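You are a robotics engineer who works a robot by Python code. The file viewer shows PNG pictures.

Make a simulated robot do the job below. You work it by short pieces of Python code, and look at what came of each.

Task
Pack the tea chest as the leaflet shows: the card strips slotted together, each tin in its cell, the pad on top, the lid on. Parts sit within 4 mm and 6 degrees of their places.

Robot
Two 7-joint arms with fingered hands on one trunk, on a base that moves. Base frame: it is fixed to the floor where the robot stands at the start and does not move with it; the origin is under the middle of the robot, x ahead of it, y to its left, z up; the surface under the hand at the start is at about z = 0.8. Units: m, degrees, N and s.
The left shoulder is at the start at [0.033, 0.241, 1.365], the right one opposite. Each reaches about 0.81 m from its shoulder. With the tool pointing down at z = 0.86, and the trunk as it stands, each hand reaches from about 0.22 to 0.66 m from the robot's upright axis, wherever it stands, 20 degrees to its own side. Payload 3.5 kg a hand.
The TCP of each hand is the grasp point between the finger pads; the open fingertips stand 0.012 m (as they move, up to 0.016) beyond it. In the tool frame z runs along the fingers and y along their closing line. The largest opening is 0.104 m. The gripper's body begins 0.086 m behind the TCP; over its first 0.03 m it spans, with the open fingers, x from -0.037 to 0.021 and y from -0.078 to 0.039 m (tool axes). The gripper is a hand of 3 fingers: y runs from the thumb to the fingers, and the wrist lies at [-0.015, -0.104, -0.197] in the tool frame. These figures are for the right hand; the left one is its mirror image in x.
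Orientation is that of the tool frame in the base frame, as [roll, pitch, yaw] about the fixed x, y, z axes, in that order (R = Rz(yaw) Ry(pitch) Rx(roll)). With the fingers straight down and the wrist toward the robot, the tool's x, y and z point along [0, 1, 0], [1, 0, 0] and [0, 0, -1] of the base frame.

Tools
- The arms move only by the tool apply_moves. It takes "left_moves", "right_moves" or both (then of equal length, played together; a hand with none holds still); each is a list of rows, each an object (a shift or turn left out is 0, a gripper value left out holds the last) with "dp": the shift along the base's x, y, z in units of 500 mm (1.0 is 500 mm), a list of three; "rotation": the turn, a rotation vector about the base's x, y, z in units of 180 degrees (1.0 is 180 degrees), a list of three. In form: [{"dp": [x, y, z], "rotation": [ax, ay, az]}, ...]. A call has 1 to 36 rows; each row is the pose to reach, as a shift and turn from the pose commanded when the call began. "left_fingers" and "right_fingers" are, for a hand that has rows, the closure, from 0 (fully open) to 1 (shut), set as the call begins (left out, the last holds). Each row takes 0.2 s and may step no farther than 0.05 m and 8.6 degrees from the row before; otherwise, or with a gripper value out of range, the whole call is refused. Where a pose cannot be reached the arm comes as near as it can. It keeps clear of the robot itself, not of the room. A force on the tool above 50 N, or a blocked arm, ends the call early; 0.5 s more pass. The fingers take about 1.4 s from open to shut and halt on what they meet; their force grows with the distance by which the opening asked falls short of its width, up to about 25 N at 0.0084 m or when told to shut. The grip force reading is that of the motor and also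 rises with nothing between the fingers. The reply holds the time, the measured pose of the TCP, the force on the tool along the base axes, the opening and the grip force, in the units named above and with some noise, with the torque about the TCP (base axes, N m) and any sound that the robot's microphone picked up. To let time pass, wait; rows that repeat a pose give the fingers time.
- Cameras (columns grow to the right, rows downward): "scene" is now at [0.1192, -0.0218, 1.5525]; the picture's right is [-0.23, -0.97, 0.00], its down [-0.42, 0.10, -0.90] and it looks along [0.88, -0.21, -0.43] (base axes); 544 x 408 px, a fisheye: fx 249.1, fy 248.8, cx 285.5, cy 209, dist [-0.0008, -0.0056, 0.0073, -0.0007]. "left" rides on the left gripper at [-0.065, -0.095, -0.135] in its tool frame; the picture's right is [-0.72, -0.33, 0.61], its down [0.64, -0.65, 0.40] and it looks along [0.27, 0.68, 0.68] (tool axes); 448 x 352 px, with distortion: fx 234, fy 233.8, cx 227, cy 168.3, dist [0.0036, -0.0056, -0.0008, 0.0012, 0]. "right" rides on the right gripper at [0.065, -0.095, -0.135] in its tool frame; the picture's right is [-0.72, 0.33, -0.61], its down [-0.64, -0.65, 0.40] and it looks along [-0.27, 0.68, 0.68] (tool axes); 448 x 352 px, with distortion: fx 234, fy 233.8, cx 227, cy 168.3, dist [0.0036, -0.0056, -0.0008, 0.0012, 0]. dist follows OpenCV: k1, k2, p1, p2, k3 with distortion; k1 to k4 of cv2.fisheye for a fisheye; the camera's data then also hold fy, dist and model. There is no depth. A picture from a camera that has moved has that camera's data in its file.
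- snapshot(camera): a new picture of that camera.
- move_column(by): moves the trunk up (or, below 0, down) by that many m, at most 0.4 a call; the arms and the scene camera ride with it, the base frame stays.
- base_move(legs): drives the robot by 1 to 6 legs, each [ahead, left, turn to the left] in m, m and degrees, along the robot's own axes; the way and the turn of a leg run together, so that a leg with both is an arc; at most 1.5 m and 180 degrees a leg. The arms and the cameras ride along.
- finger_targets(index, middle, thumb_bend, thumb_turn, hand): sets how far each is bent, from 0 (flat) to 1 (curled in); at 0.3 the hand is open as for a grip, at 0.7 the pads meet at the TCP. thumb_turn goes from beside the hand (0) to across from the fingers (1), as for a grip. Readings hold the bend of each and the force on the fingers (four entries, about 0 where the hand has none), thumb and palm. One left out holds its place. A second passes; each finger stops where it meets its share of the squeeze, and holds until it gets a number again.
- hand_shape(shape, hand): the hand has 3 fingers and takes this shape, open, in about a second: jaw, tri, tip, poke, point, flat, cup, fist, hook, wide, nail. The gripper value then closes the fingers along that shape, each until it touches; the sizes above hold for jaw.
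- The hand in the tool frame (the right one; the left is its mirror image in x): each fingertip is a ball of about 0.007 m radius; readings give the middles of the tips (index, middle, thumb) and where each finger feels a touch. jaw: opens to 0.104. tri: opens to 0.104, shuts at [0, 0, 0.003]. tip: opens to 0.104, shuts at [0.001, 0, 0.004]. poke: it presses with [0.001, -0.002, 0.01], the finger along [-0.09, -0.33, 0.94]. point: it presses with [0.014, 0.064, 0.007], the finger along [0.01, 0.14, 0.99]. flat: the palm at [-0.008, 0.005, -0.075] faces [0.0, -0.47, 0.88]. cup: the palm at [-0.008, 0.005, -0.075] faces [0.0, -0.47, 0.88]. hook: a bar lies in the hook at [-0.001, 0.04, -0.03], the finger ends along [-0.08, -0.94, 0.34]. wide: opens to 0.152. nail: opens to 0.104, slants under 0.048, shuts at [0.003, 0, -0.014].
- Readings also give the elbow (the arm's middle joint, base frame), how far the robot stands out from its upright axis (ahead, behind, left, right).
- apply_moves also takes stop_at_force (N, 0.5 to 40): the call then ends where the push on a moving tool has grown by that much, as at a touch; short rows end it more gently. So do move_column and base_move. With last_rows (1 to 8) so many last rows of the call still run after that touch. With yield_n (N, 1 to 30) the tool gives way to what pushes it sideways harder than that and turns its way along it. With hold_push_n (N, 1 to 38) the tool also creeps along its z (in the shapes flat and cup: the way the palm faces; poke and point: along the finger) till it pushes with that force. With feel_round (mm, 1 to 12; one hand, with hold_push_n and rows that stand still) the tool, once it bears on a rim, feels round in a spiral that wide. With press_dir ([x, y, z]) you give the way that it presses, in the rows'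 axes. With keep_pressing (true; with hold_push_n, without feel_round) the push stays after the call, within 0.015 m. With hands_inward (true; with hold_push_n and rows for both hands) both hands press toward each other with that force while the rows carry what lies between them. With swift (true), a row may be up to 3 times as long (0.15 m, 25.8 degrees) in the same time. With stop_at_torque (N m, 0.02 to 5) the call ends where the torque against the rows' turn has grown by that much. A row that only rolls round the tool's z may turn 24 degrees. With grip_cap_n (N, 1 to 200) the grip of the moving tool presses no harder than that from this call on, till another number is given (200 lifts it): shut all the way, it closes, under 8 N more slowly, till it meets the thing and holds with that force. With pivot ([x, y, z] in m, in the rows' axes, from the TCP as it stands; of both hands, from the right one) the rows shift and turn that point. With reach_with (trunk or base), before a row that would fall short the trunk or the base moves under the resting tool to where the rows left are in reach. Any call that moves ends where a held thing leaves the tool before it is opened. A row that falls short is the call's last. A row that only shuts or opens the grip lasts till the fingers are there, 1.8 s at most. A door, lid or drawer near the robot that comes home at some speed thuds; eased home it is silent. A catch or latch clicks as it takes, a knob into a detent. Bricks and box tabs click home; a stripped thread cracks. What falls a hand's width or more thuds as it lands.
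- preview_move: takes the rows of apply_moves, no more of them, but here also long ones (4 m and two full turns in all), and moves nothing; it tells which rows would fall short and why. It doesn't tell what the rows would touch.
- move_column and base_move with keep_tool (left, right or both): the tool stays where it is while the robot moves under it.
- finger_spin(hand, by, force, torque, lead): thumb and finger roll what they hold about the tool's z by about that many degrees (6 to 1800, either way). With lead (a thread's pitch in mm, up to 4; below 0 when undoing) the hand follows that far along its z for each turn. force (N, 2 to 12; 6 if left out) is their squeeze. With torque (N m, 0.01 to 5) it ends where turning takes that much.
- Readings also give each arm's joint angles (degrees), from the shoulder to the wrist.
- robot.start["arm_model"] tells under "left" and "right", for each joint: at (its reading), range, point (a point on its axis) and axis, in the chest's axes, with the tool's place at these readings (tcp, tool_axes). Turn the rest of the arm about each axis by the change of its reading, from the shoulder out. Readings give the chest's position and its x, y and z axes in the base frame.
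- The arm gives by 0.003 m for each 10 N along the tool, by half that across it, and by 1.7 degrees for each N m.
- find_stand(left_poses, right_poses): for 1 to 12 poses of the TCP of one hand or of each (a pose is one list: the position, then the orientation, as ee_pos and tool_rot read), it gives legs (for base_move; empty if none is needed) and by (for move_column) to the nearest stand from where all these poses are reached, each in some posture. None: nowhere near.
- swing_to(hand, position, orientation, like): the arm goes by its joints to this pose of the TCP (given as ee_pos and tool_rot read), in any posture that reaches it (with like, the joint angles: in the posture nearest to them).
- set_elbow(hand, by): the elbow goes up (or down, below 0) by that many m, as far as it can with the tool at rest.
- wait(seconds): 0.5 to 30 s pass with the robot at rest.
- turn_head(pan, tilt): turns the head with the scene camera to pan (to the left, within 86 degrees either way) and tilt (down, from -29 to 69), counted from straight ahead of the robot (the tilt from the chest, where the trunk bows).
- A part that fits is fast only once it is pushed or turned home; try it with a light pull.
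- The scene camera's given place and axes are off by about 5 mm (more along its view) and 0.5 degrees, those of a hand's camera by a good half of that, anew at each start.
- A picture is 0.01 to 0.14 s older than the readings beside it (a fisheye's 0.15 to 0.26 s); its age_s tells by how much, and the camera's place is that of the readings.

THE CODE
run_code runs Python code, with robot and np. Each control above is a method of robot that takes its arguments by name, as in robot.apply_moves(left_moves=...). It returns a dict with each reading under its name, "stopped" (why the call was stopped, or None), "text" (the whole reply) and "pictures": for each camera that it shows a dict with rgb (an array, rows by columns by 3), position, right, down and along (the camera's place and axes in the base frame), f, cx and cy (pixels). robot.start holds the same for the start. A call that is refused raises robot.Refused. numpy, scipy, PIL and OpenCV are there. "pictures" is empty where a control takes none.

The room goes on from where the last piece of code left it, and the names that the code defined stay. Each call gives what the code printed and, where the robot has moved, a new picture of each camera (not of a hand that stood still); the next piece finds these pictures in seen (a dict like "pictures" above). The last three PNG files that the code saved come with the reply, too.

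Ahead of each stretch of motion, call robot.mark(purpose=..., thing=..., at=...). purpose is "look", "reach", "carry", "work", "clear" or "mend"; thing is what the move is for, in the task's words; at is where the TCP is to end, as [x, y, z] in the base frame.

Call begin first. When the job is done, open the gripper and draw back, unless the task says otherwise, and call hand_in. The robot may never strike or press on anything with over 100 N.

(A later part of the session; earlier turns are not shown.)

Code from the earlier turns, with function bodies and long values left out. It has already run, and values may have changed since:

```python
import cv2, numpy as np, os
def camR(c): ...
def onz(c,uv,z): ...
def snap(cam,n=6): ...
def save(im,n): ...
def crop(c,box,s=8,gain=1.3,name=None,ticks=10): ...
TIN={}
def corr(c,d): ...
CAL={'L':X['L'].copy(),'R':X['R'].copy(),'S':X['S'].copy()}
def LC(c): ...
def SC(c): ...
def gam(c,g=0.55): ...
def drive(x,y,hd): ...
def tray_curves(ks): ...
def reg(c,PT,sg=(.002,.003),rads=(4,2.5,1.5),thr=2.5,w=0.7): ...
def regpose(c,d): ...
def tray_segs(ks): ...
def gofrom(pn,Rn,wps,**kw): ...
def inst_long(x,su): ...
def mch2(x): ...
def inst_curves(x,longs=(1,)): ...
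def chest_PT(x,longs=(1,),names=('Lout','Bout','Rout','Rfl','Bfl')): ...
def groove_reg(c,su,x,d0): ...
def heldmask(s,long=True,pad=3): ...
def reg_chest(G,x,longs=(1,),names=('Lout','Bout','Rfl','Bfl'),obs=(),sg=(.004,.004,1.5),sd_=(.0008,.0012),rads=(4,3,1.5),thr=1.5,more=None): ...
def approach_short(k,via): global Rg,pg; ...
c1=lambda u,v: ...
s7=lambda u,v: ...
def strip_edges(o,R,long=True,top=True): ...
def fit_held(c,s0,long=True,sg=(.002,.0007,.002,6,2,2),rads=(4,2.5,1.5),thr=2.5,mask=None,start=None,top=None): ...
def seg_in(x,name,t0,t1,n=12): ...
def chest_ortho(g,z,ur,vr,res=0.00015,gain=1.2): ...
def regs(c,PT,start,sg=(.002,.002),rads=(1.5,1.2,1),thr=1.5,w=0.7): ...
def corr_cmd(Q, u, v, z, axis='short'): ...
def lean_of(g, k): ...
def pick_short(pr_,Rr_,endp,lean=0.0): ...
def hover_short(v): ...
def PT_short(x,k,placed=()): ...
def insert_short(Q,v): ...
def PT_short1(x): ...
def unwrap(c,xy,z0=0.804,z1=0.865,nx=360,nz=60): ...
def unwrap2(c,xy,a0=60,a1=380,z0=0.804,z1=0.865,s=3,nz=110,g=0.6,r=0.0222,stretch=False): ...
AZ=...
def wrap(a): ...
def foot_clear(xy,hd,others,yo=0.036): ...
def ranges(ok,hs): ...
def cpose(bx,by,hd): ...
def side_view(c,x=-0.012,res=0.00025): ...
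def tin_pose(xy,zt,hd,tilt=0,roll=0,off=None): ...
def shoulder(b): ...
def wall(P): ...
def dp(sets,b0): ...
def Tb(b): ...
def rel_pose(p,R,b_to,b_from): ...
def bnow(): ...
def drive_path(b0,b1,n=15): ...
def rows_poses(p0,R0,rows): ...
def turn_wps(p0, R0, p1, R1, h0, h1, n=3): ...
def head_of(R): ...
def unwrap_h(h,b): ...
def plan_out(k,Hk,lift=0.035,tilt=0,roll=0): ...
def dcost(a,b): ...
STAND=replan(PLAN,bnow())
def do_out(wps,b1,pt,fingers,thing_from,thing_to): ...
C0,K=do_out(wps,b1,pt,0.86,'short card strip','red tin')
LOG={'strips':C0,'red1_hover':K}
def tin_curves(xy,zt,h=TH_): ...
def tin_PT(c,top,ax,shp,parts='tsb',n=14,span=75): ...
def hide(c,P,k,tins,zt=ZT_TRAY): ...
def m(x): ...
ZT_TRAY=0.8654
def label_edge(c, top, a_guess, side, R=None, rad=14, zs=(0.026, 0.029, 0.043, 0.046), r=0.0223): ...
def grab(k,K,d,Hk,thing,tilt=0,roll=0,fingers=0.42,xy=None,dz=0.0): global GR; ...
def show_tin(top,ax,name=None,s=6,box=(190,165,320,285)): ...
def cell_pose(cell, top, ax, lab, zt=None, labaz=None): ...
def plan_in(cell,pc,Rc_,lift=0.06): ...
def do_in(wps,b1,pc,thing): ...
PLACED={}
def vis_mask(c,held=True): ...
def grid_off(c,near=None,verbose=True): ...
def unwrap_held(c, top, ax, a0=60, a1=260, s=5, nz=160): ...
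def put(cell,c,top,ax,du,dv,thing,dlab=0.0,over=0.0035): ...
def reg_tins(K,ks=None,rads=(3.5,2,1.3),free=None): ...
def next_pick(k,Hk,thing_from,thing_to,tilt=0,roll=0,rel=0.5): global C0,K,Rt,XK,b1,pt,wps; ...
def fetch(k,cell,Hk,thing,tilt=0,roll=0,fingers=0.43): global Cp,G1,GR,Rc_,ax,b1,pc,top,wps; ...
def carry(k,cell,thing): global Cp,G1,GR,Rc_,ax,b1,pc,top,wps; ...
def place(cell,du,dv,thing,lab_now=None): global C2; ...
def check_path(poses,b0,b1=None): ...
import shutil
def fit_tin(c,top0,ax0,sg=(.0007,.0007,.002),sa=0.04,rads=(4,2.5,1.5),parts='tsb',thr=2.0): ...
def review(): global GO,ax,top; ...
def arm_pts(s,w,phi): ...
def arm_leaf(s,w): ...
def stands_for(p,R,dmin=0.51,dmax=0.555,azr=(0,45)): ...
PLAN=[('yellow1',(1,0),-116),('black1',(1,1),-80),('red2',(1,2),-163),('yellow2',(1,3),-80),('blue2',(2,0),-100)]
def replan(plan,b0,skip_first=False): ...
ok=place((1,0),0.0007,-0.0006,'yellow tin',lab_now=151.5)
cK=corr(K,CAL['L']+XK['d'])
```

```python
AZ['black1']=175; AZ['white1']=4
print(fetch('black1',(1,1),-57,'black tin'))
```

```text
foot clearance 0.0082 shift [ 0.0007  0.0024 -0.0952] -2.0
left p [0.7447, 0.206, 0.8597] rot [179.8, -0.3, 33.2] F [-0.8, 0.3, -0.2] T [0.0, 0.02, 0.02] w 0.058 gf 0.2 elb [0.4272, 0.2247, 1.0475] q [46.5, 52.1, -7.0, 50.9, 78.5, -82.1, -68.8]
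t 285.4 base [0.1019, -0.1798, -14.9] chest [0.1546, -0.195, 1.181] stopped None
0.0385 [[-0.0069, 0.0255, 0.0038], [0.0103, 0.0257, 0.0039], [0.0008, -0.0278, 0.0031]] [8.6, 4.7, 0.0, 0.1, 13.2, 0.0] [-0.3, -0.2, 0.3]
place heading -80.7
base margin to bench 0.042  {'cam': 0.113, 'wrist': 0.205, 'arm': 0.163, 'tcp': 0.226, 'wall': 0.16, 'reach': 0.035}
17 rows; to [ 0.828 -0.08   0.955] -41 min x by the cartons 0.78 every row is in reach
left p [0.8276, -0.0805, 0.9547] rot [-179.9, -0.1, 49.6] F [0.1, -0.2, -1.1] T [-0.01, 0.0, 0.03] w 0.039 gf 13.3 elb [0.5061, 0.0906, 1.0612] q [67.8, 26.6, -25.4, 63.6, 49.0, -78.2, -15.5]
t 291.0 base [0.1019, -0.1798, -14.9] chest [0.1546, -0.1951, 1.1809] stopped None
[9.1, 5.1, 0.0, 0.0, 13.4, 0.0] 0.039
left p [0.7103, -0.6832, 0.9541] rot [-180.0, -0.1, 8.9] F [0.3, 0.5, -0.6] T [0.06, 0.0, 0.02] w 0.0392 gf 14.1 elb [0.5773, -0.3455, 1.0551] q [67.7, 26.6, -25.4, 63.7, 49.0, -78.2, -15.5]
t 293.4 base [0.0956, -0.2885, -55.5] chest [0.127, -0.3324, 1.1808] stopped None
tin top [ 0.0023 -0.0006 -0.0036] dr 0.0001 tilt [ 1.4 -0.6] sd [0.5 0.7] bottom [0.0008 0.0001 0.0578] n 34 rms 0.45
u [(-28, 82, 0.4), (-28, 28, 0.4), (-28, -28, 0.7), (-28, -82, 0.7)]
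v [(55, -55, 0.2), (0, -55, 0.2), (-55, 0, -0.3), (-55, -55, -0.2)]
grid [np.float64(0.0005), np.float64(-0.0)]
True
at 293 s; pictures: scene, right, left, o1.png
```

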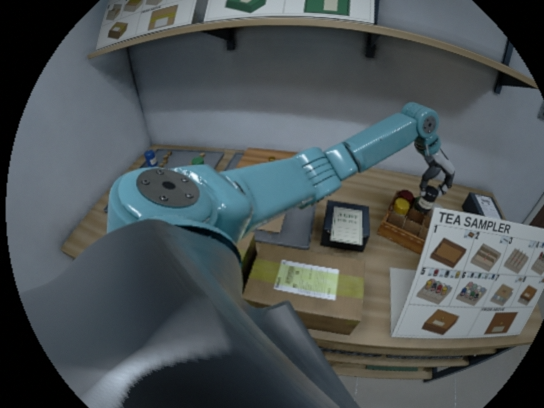

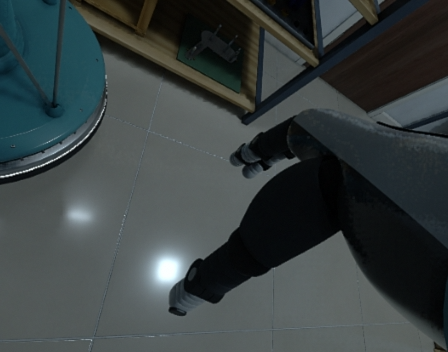

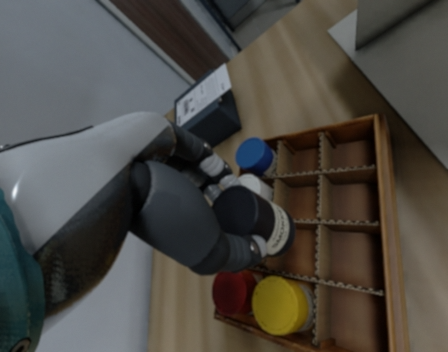

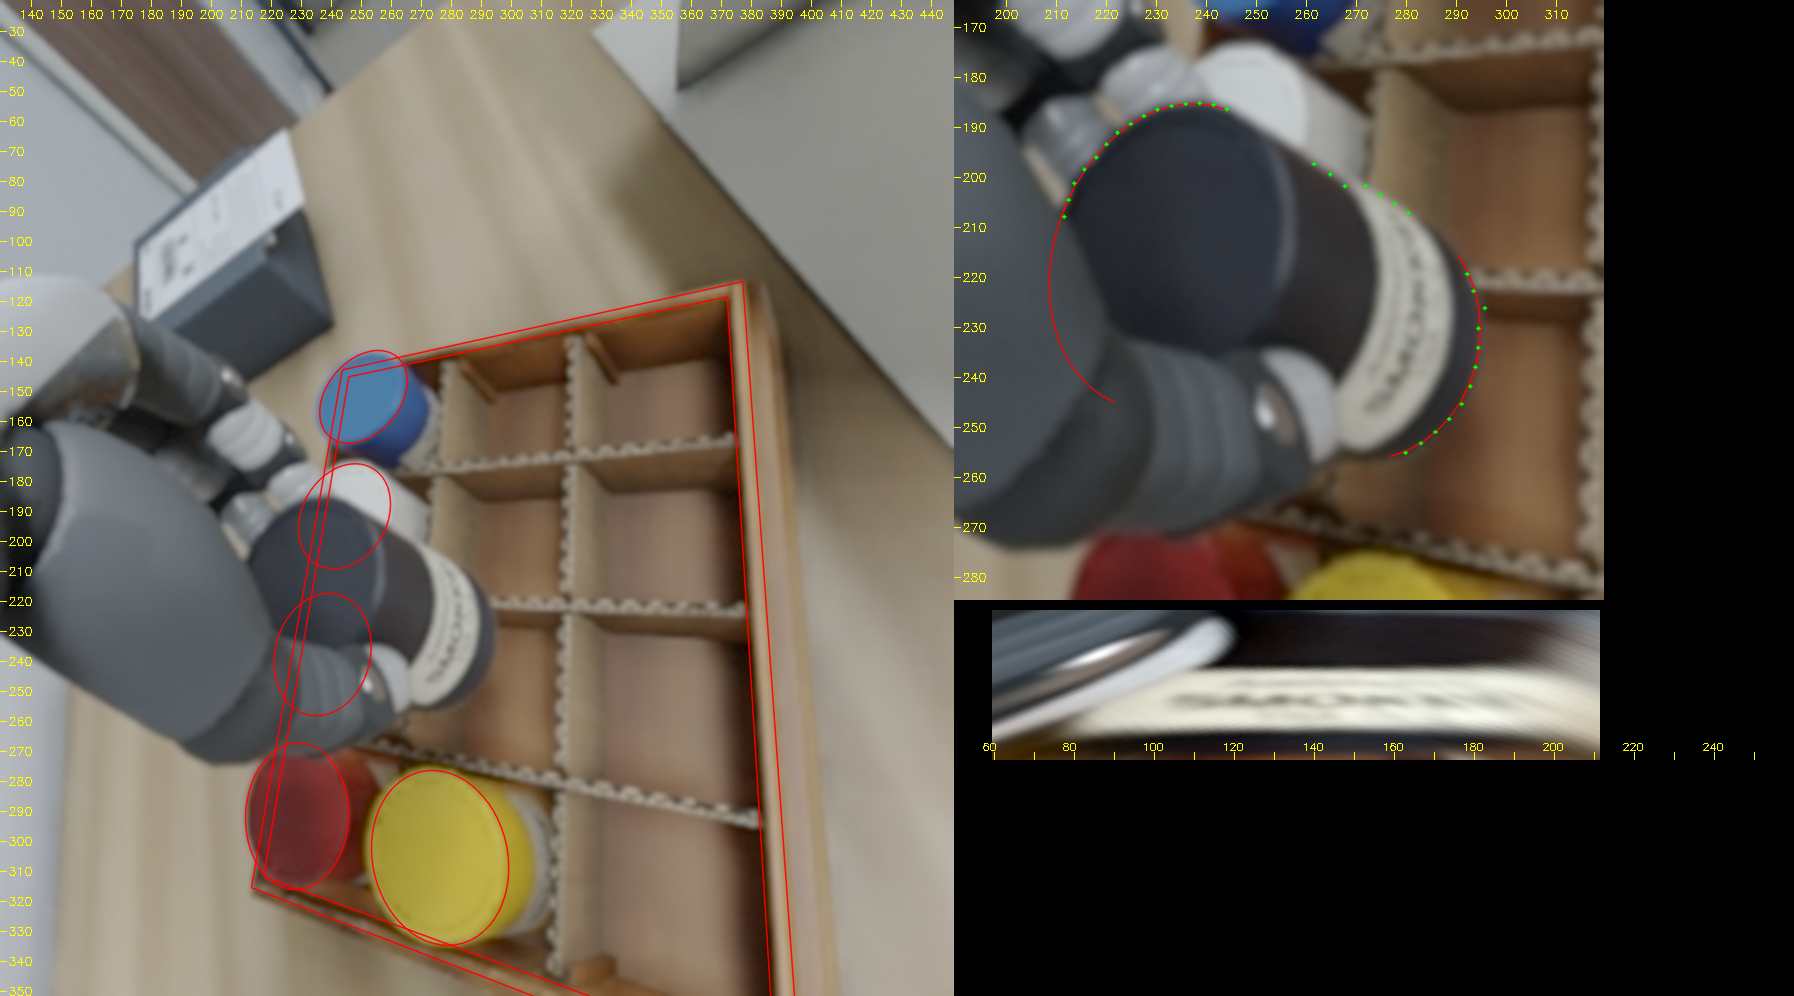

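```python
ok=place((1,1),0.0003,0.0,'black tin',lab_now=149.2); print(ok); shutil.copy('o1.png','o3.png')
if ok:
    STAND.update(replan(PLAN[2:],bnow()))
    print(next_pick('red2',31,'black tin','red tin',rel=0.52))
```

```text
shift [ 0.005   0.0017 -0.0854] [ 0.5 -0.6  2.2] heading -79.0
left p [0.7137, -0.6814, 0.8665] rot [-179.6, -1.1, 10.9] F [0.2, 0.3, 1.1] T [-0.03, -0.03, 0.01] w 0.0392 gf 14.1 elb [0.5626, -0.3424, 1.0261] q [60.6, 24.9, -26.1, 58.7, 46.2, -67.2, -17.8]
t 298.4 base [0.0956, -0.2888, -55.6] chest [0.1265, -0.3325, 1.1808] stopped stopped in row 14 (left hand): the force on the tool changed by as much as was asked; the commanded pose now lies on the row's line, as far along as the tool got
above planned -0.0022 xy err [-0.0016  0.0001]
True
{'red2': [0.08, -0.24, -10.0], (1, 2): [0.1, -0.43, -65.0], 'yellow2': [0.06, -0.49, -10.0], (1, 3): [0.09, -0.32, -67.5], 'blue2': [0.13, 0.06, -35.0], (2, 0): [0.13, -0.11, -72.5]}
base margin to bench 0.05  {'cam': 0.113, 'wrist': 0.182, 'arm': 0.151, 'tcp': 0.254, 'wall': 0.125, 'reach': 0.051}
17 rows; to [ 0.925 -0.352  0.955] -15 every row is in reach
left fingertips at the last pose, as now bent (base frame): [[0.946, -0.363, 0.855], [0.951, -0.347, 0.855], [0.896, -0.345, 0.856]]
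left p [0.924, -0.3521, 0.9528] rot [-179.8, 0.2, 75.3] F [0.2, -0.7, -0.9] T [0.01, 0.01, -0.03] w 0.0498 gf 0.1 elb [0.6086, -0.1631, 1.0605] q [42.5, 57.7, -0.4, 71.9, 35.6, -78.8, 22.8]
t 303.4 base [0.0956, -0.2887, -55.5] chest [0.1266, -0.3325, 1.1808] stopped None
left p [0.7028, 0.3076, 0.954] rot [-179.8, 0.2, 120.7] F [-0.3, 0.5, -0.7] T [-0.03, 0.01, -0.01] w 0.0498 gf 0.1 elb [0.3475, 0.214, 1.0614] q [42.5, 57.7, -0.4, 71.9, 35.5, -78.9, 22.8]
t 306.1 base [0.0771, -0.2382, -10.1] chest [0.1301, -0.2492, 1.1804] stopped None
n 156 med|r| 0.256 cost 27.1
{'red2': [0.2, 0.5], 'blue2': [0.0, 0.4], 'black2': [-0.5, -0.8]} [ 0.0001 -0.0008 -0.0003  0.0016 -0.0002  0.0019]
True
at 306 s; pictures: scene, right, left, o3.png, o2.png, o1.png
```

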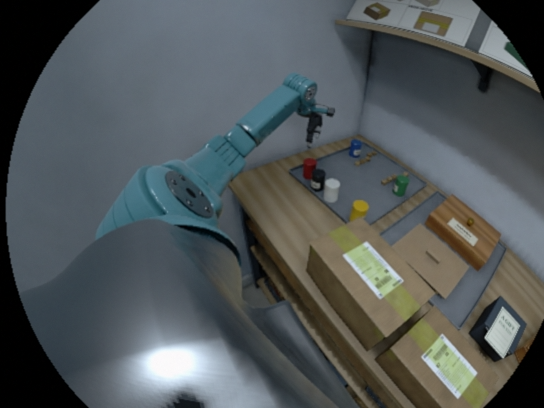

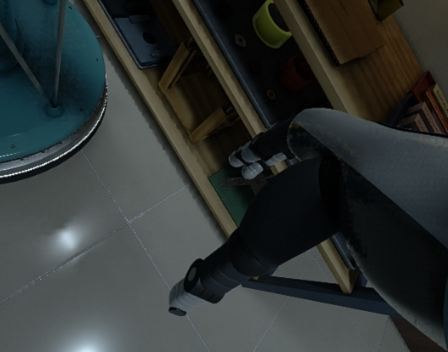

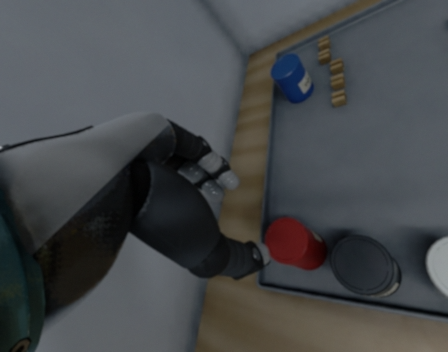

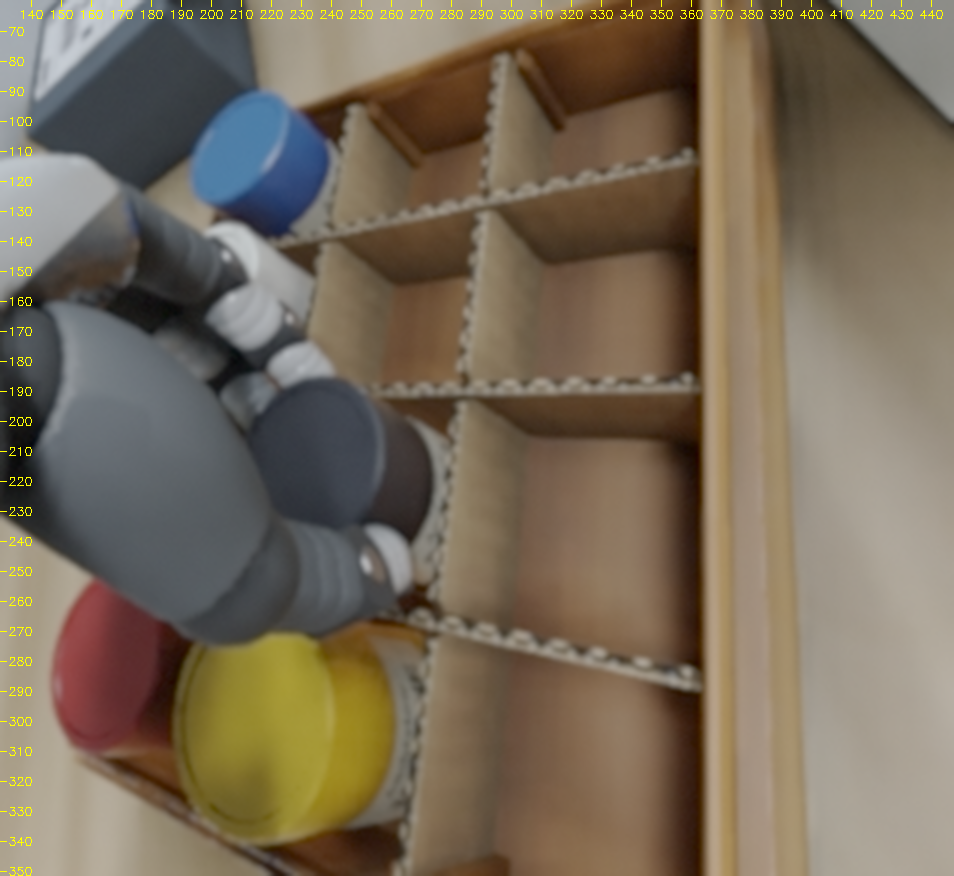

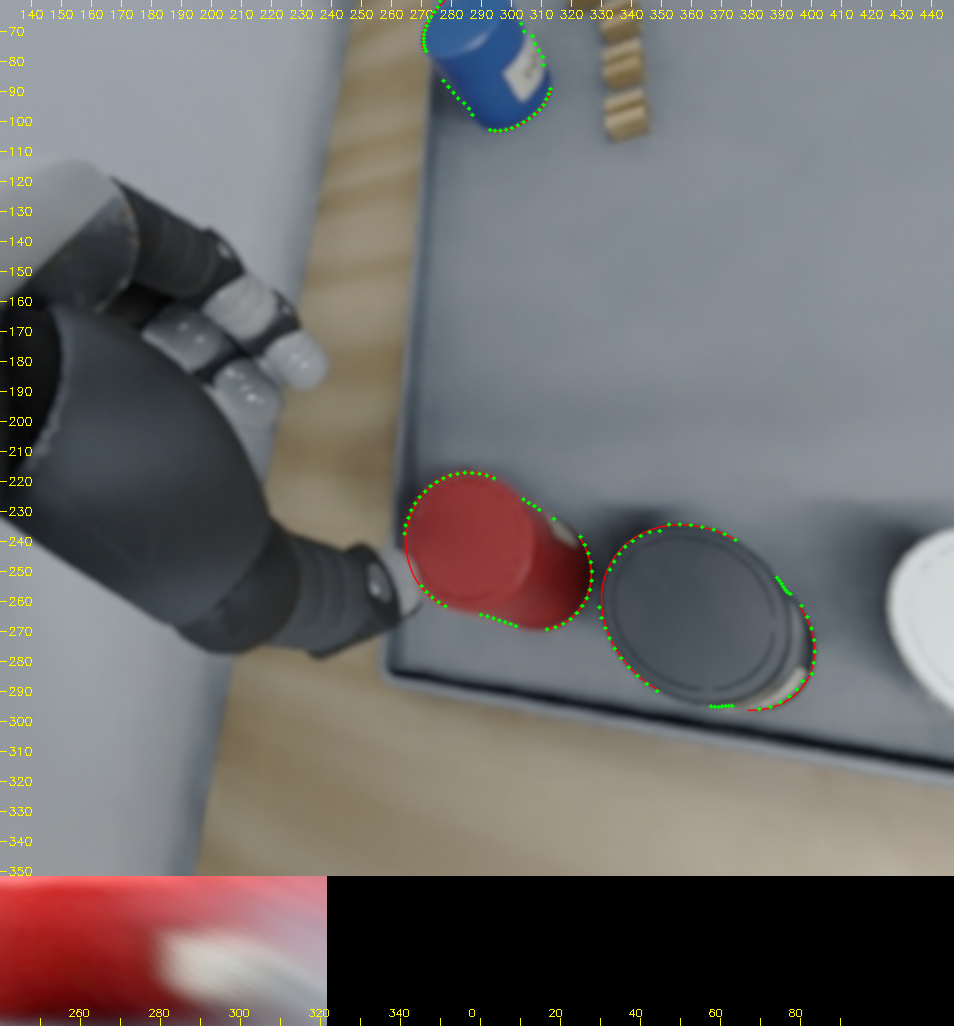

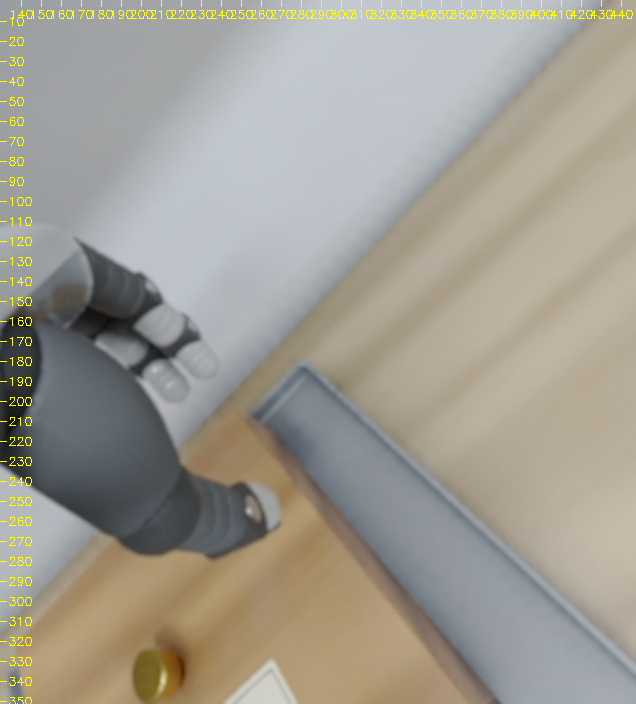

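```python
print(fetch('red2',(1,2),31,'red tin'))
```

```text
foot clearance 0.0108 shift [ 0.0003  0.0016 -0.0938] 0.4
left p [0.704, 0.3114, 0.8594] rot [-179.8, 0.2, 121.3] F [-0.5, 0.6, 0.0] T [0.02, 0.05, -0.03] w 0.058 gf 0.2 elb [0.3351, 0.2033, 1.0292] q [34.7, 52.7, 0.0, 65.9, 32.5, -66.2, 23.6]
t 307.8 base [0.0771, -0.2381, -10.1] chest [0.1301, -0.249, 1.1805] stopped None
0.0389 [[-0.0063, 0.0265, 0.0043], [0.0117, 0.0274, 0.0031], [0.0, -0.028, 0.0027]] [6.3, 3.0, 0.0, 0.1, 9.7, 0.0] [0.7, 0.2, -0.1]
place heading -163.7
base margin to bench 0.023  {'cam': 0.241, 'wrist': 0.289, 'arm': 0.093, 'tcp': 0.207, 'wall': 0.151, 'reach': 0.039}
24 rows; to [0.656 0.071 0.955] -109 min x by the cartons 0.67 every row is in reach
left p [0.6568, 0.0719, 0.9535] rot [-179.9, 0.0, -18.6] F [-0.1, -0.2, 0.2] T [-0.03, -0.02, 0.02] w 0.0377 gf 13.7 elb [0.4287, 0.1536, 1.099] q [72.0, 46.7, -35.5, 52.9, 92.2, -110.8, -94.1]
t 314.3 base [0.077, -0.2381, -10.1] chest [0.1303, -0.249, 1.1801] stopped None
[8.6, 5.2, 0.1, 0.0, 13.6, 0.1] 0.0377
left p [0.6877, -0.7273, 0.9546] rot [-180.0, 0.0, -73.9] F [0.4, -0.1, -0.6] T [0.02, 0.01, -0.03] w 0.0377 gf 14.2 elb [0.6288, -0.4951, 1.1018] q [72.0, 46.6, -35.4, 52.8, 92.1, -110.8, -93.9]
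t 317.3 base [0.103, -0.4238, -65.5] chest [0.1257, -0.4769, 1.1809] stopped None
tin top [ 0.003  -0.0008 -0.006 ] dr 0.0006 tilt [1.3 0.5] sd [0.5 0.7] bottom [ 0.0016 -0.0014  0.0554] n 34 rms 0.61
u [(-28, -28, 0.2)]
v [(55, -55, -1.4), (0, -55, -2.1), (-55, -55, -3.2)]
grid [np.float64(0.0002), np.float64(-0.0021)]
True
at 317 s; pictures: scene, right, left, o1.png
```

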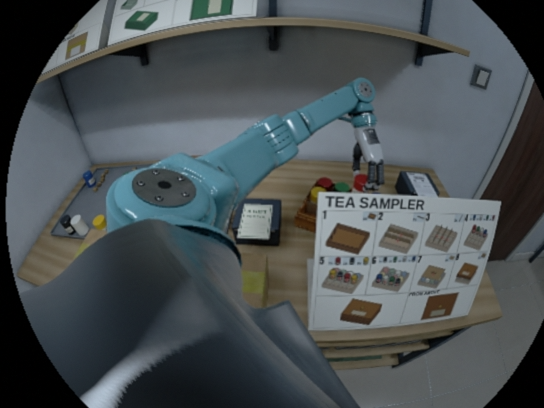

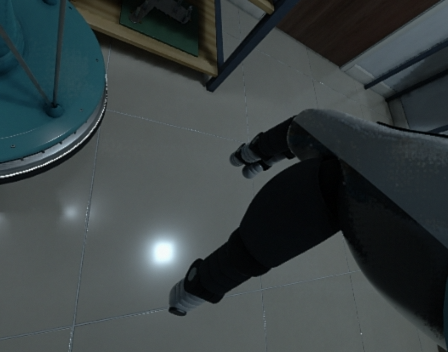

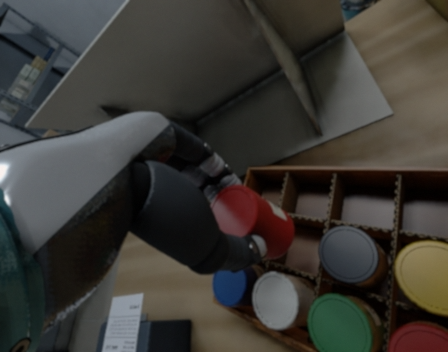

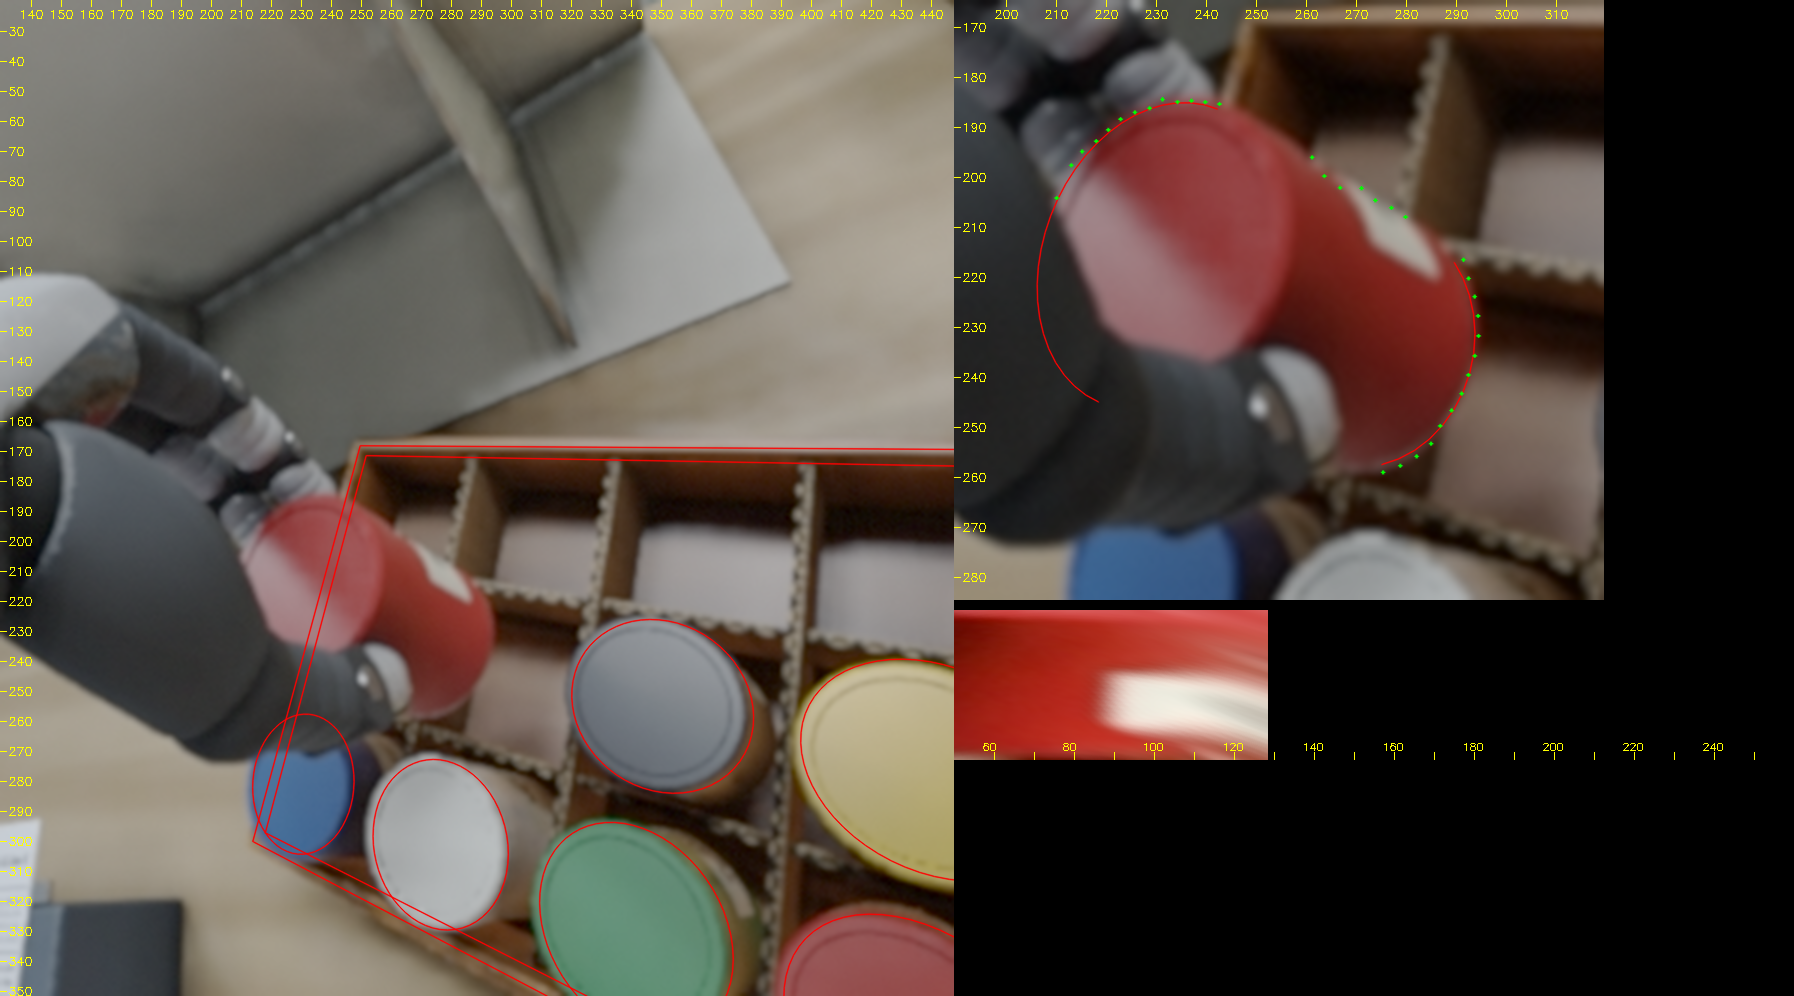

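```python
ok=place((1,2),0.0006,-0.0012,'red tin',lab_now=152); print(ok); shutil.copy('o1.png','o3.png')
if ok:
    STAND.update(replan(PLAN[3:],bnow()))
    print(next_pick('yellow2',42,'red tin','yellow tin',rel=0.52))
```

```text
shift [ 0.0012  0.0011 -0.0902] [-0.8  0.  -0.7] heading -164.5
left p [0.6881, -0.7269, 0.8653] rot [179.8, -0.9, -74.4] F [-0.3, -0.1, 1.1] T [0.03, -0.01, 0.01] w 0.0383 gf 14.4 elb [0.618, -0.4906, 1.0691] q [65.1, 44.6, -38.5, 46.5, 91.5, -101.7, -104.4]
t 322.1 base [0.1029, -0.424, -65.5] chest [0.1254, -0.4774, 1.181] stopped stopped in row 14 (left hand): the force on the tool changed by as much as was asked; the commanded pose now lies on the row's line, as far along as the tool got
above planned 0.0009 xy err [-0.0008 -0.0007]
True
{'yellow2': [0.06, -0.49, -10.0], (1, 3): [0.09, -0.32, -67.5], 'blue2': [0.13, 0.06, -35.0], (2, 0): [0.13, -0.11, -72.5]}
base margin to bench 0.031  {'cam': 0.204, 'wrist': 0.277, 'arm': 0.088, 'tcp': 0.233, 'wall': 0.119, 'reach': 0.028}
24 rows; to [ 0.907 -0.619  0.955] -14 every row is in reach
left fingertips at the last pose, as now bent (base frame): [[0.931, -0.632, 0.856], [0.934, -0.615, 0.857], [0.879, -0.615, 0.857]]
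left p [0.9068, -0.619, 0.9524] rot [179.9, 0.1, 76.6] F [0.3, 0.3, 0.1] T [0.0, -0.02, -0.03] w 0.0496 gf 0.1 elb [0.6432, -0.3583, 1.1122] q [48.6, 71.3, -26.6, 75.5, 45.4, -74.4, 47.4]
t 328.5 base [0.1029, -0.424, -65.5] chest [0.1241, -0.477, 1.1794] stopped None
left p [0.6789, 0.0563, 0.954] rot [179.8, 0.2, 131.3] F [-0.6, 0.0, 0.4] T [0.0, 0.02, -0.01] w 0.0496 gf 0.0 elb [0.3134, -0.0043, 1.1119] q [48.5, 71.5, -26.6, 75.7, 45.5, -74.4, 47.4]
t 331.4 base [0.0569, -0.4932, -10.5] chest [0.1109, -0.498, 1.1796] stopped None
n 160 med|r| 0.225 cost 20.2
{'green1': [-0.3, -0.4], 'white1': [0.2, 0.3], 'blue2': [0.2, 0.4], 'yellow2': [0.1, -0.5], 'black2': [0.0, 0.0]} [-0.0004  0.0007  0.0005  0.0001 -0.0008 -0.0017]
True
at 331 s; pictures: scene, right, left, o3.png, o2.png, o1.png
```

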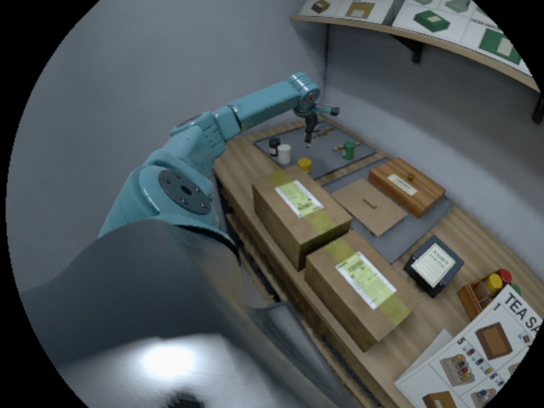

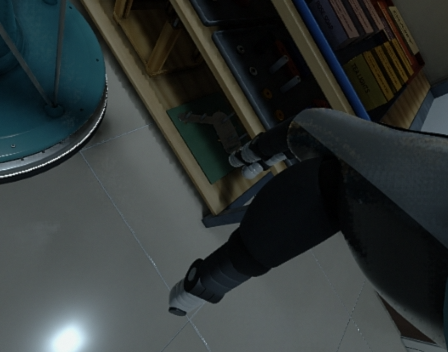

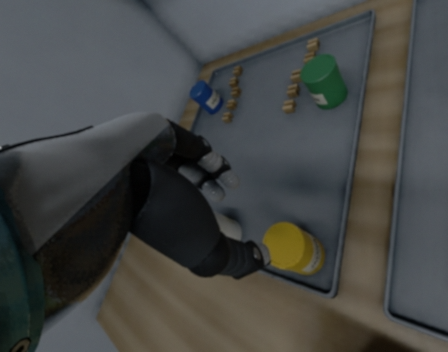

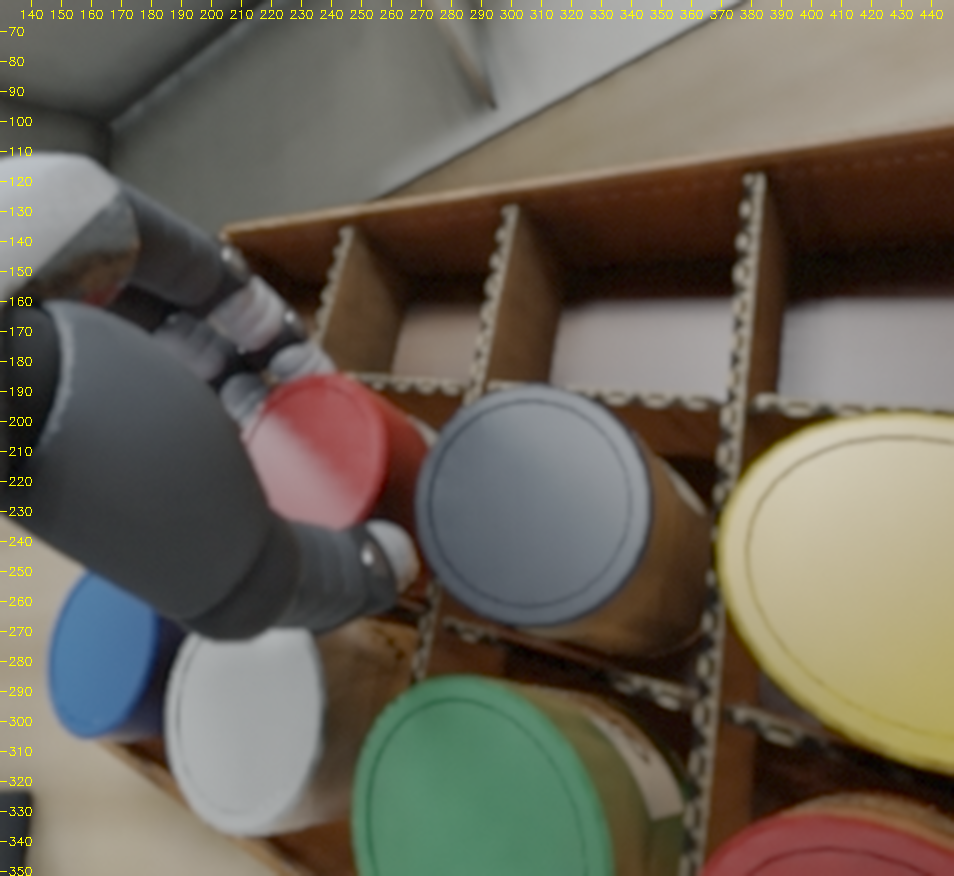

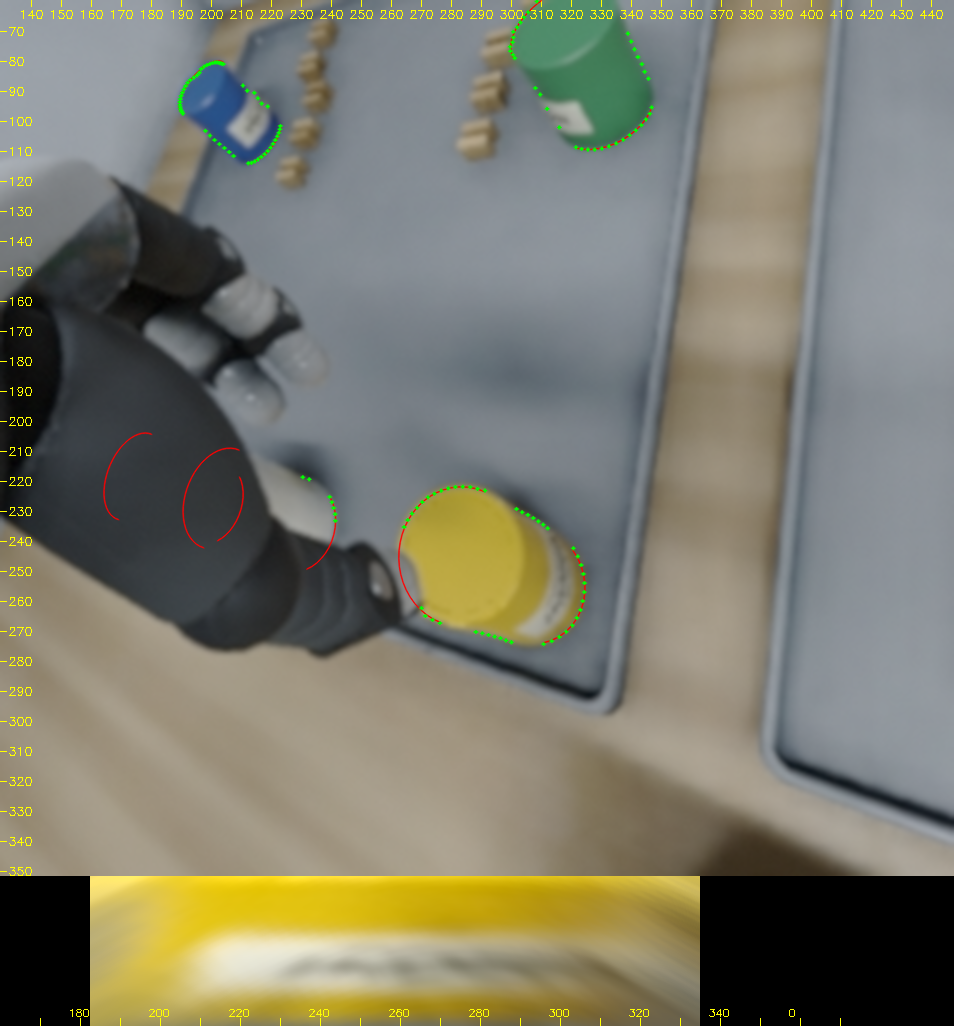

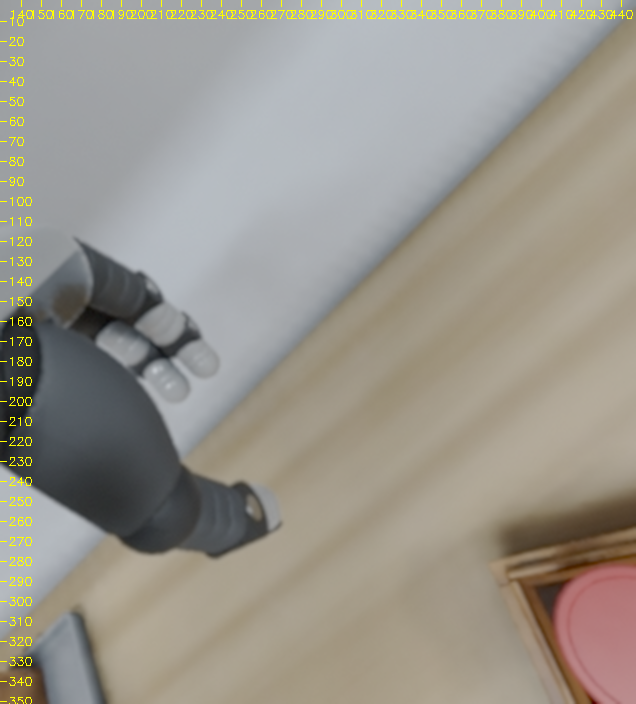

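```python
cb=LC(gam(LOG['blue1_hover'])); S42=snap('scene',6)
a=crop(cb,(300,0,448,160),6,1.3); b=crop(gam(S42),(240,140,360,270),7,1.1); save(np.hstack([a[:910],b]),'o1.png')
print(onz(cb,(407,138),0.80).round(3))
```

```text
Traceback (most recent call last):
  File "code138", line 3, in <module>
    print(onz(cb,(407,138),0.80).round(3))
          ~~~^^^^^^^^^^^^^^^^^^^
  File "code2", line 35, in onz
    d=ray(c,uv); t=(z-c['position'][2])/d[:,2]
  File "code2", line 16, in ray
    n=cv2.undistortPoints(uv,K(c),np.array(c['dist'])).reshape(-1,2)
                             ~^^^
TypeError: 'dict' object is not callable
at 331 s; pictures: o1.png
```

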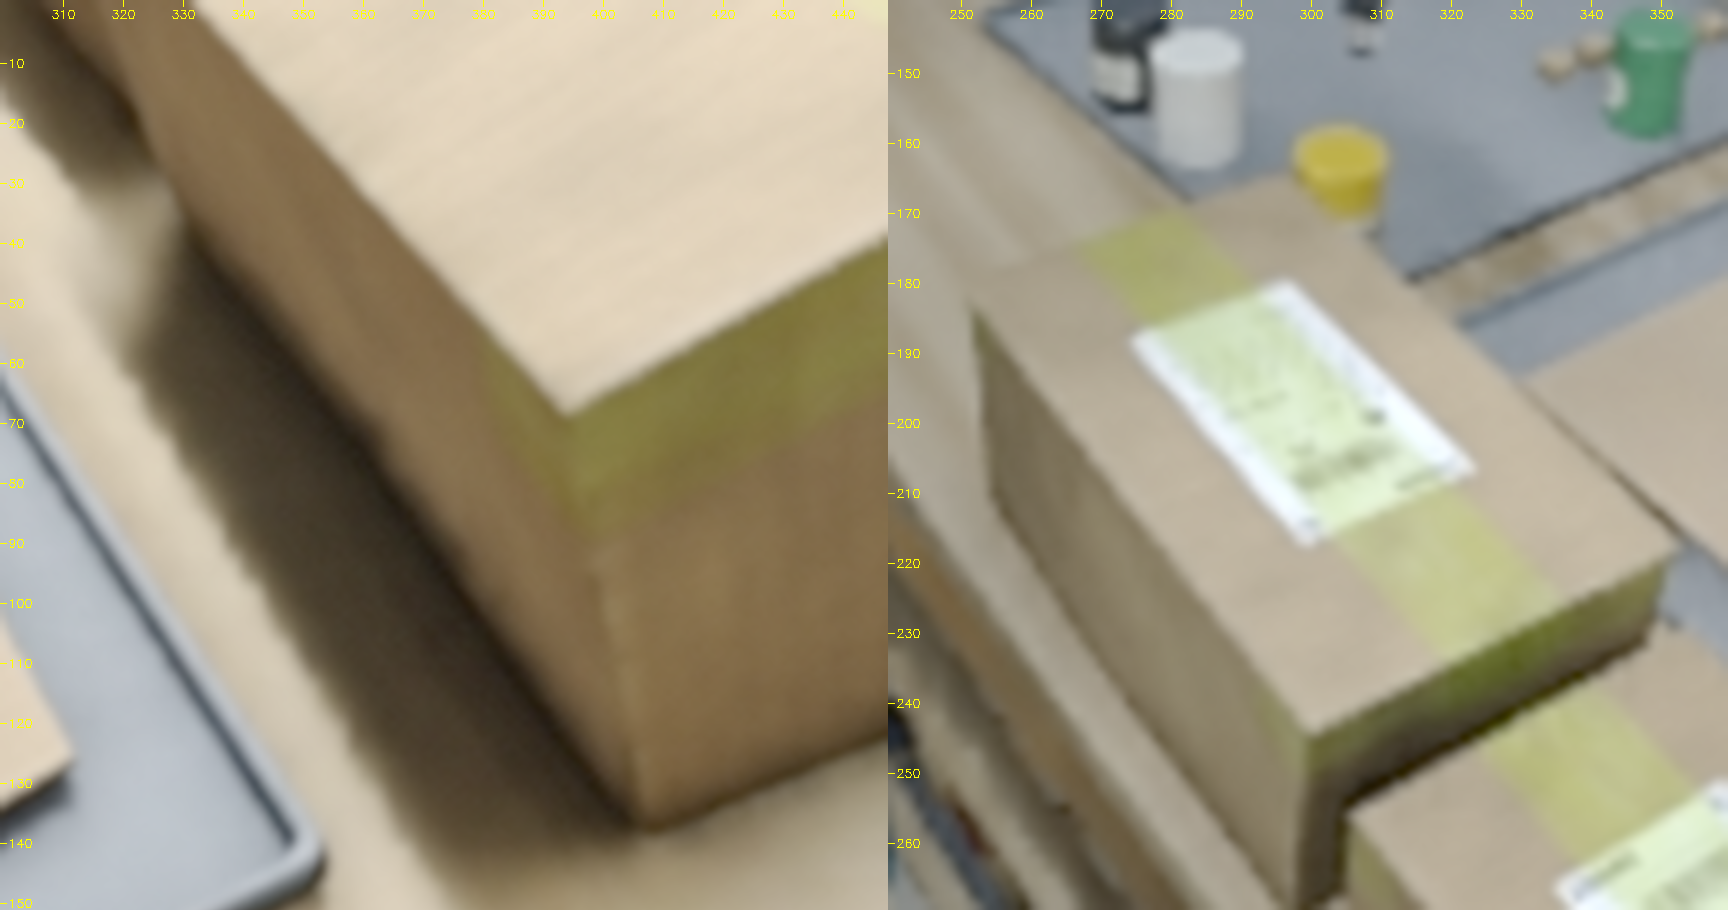

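```python
def Kmat(c): return np.array([[c['f'],0,c['cx']],[0,c['fy'],c['cy']],[0,0,1.]])
def ray(c,uv):
    uv=np.array(uv,float).reshape(-1,1,2)
    if c['model']=='fisheye':
        x=(uv[:,0,0]-c['cx'])/c['f']; y=(uv[:,0,1]-c['cy'])/c['fy']; td=np.hypot(x,y); t=td.copy(); k=c['dist']
        for i in range(20): t=td/(1+k[0]*t**2+k[1]*t**4+k[2]*t**6+k[3]*t**8)
        s=np.sin(t)/np.maximum(td,1e-9); d=np.stack([x*s,y*s,np.cos(t)],1)
    else:
        n=cv2.undistortPoints(uv,Kmat(c),np.array(c['dist'])).reshape(-1,2); d=np.c_[n,np.ones(len(n))]
    d=d@camR(c).T; return d/np.linalg.norm(d,axis=1,keepdims=True)
b_=onz(cb,(407,138),0.80)[0]; print(b_.round(3),onz(cb,(330,37),0.80).round(3))
for z in(0.89,0.90,0.91,0.92): print(z,onz(cb,(394,69),z).round(3),onz(SC(S42),(297,165),z).round(3))
```

```text
[0.587 0.007 0.8  ] [[ 0.556 -0.23   0.8  ]]
0.89 [[ 0.578 -0.013  0.89 ]] [[0.617 0.039 0.89 ]]
0.9 [[ 0.582 -0.004  0.9  ]] [[0.607 0.029 0.9  ]]
0.91 [[0.587 0.004 0.91 ]] [[0.597 0.018 0.91 ]]
0.92 [[0.591 0.013 0.92 ]] [[0.588 0.007 0.92 ]]
at 331 s; pictures: none, as the robot has not moved
```

```python
AZ['yellow2']=272.5
print(fetch('yellow2',(1,3),41,'yellow tin'))
```

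```text
foot clearance 0.0544 shift [-0.0048  0.0041 -0.0942] -0.3
left p [0.6748, 0.0606, 0.8598] rot [179.9, 0.1, 131.3] F [-0.3, 0.3, 0.0] T [-0.01, 0.01, 0.04] w 0.0584 gf 0.0 elb [0.3067, -0.011, 1.0781] q [38.1, 68.1, -27.8, 71.2, 42.5, -61.7, 52.0]
t 333.1 base [0.0569, -0.4933, -10.5] chest [0.1108, -0.4985, 1.1796] stopped None
0.0373 [[-0.0069, 0.0252, 0.0039], [0.011, 0.026, 0.0037], [0.0003, -0.0284, 0.0032]] [5.4, 4.3, 0.1, 0.0, 10.0, 0.1] [-0.8, -0.1, 0.2]
place heading -80.2
base margin to bench 0.05  {'cam': 0.069, 'wrist': 0.163, 'arm': 0.088, 'tcp': 0.187, 'wall': 0.261, 'reach': 0.075}
19 rows; to [ 0.751 -0.265  0.955] -23 min x by the cartons 0.674 every row is in reach
left p [0.7509, -0.2658, 0.9543] rot [-180.0, -0.2, 66.9] F [-0.5, -0.4, -0.9] T [0.01, -0.03, 0.0] w 0.0377 gf 9.3 elb [0.4125, -0.1082, 1.0709] q [65.8, 43.9, -37.2, 77.4, 56.4, -73.3, 4.2]
t 339.1 base [0.0569, -0.4933, -10.5] chest [0.112, -0.4987, 1.1793] stopped None
[5.2, 4.2, 0.0, 0.1, 9.6, 0.0] 0.0377
left p [0.6563, -0.7789, 0.9553] rot [-180.0, -0.4, 9.8] F [0.3, -0.9, -0.6] T [0.03, 0.0, 0.01] w 0.0373 gf 10.0 elb [0.6023, -0.4128, 1.0718] q [65.8, 43.8, -37.2, 77.3, 56.3, -73.3, 4.2]
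t 342.2 base [0.0917, -0.318, -67.5] chest [0.1123, -0.3686, 1.1788] stopped None
tin top [ 0.0037 -0.0015 -0.0048] dr 0.0003 tilt [0.8 1. ] sd [0.5 0.7] bottom [ 0.0029 -0.0026  0.0566] n 33 rms 0.41
u [(-28, -82, 0.9)]
v [(-55, -55, -0.3)]
grid [np.float64(0.0009), np.float64(-0.0003)]
True
at 342 s; pictures: scene, right, left, o1.png
```

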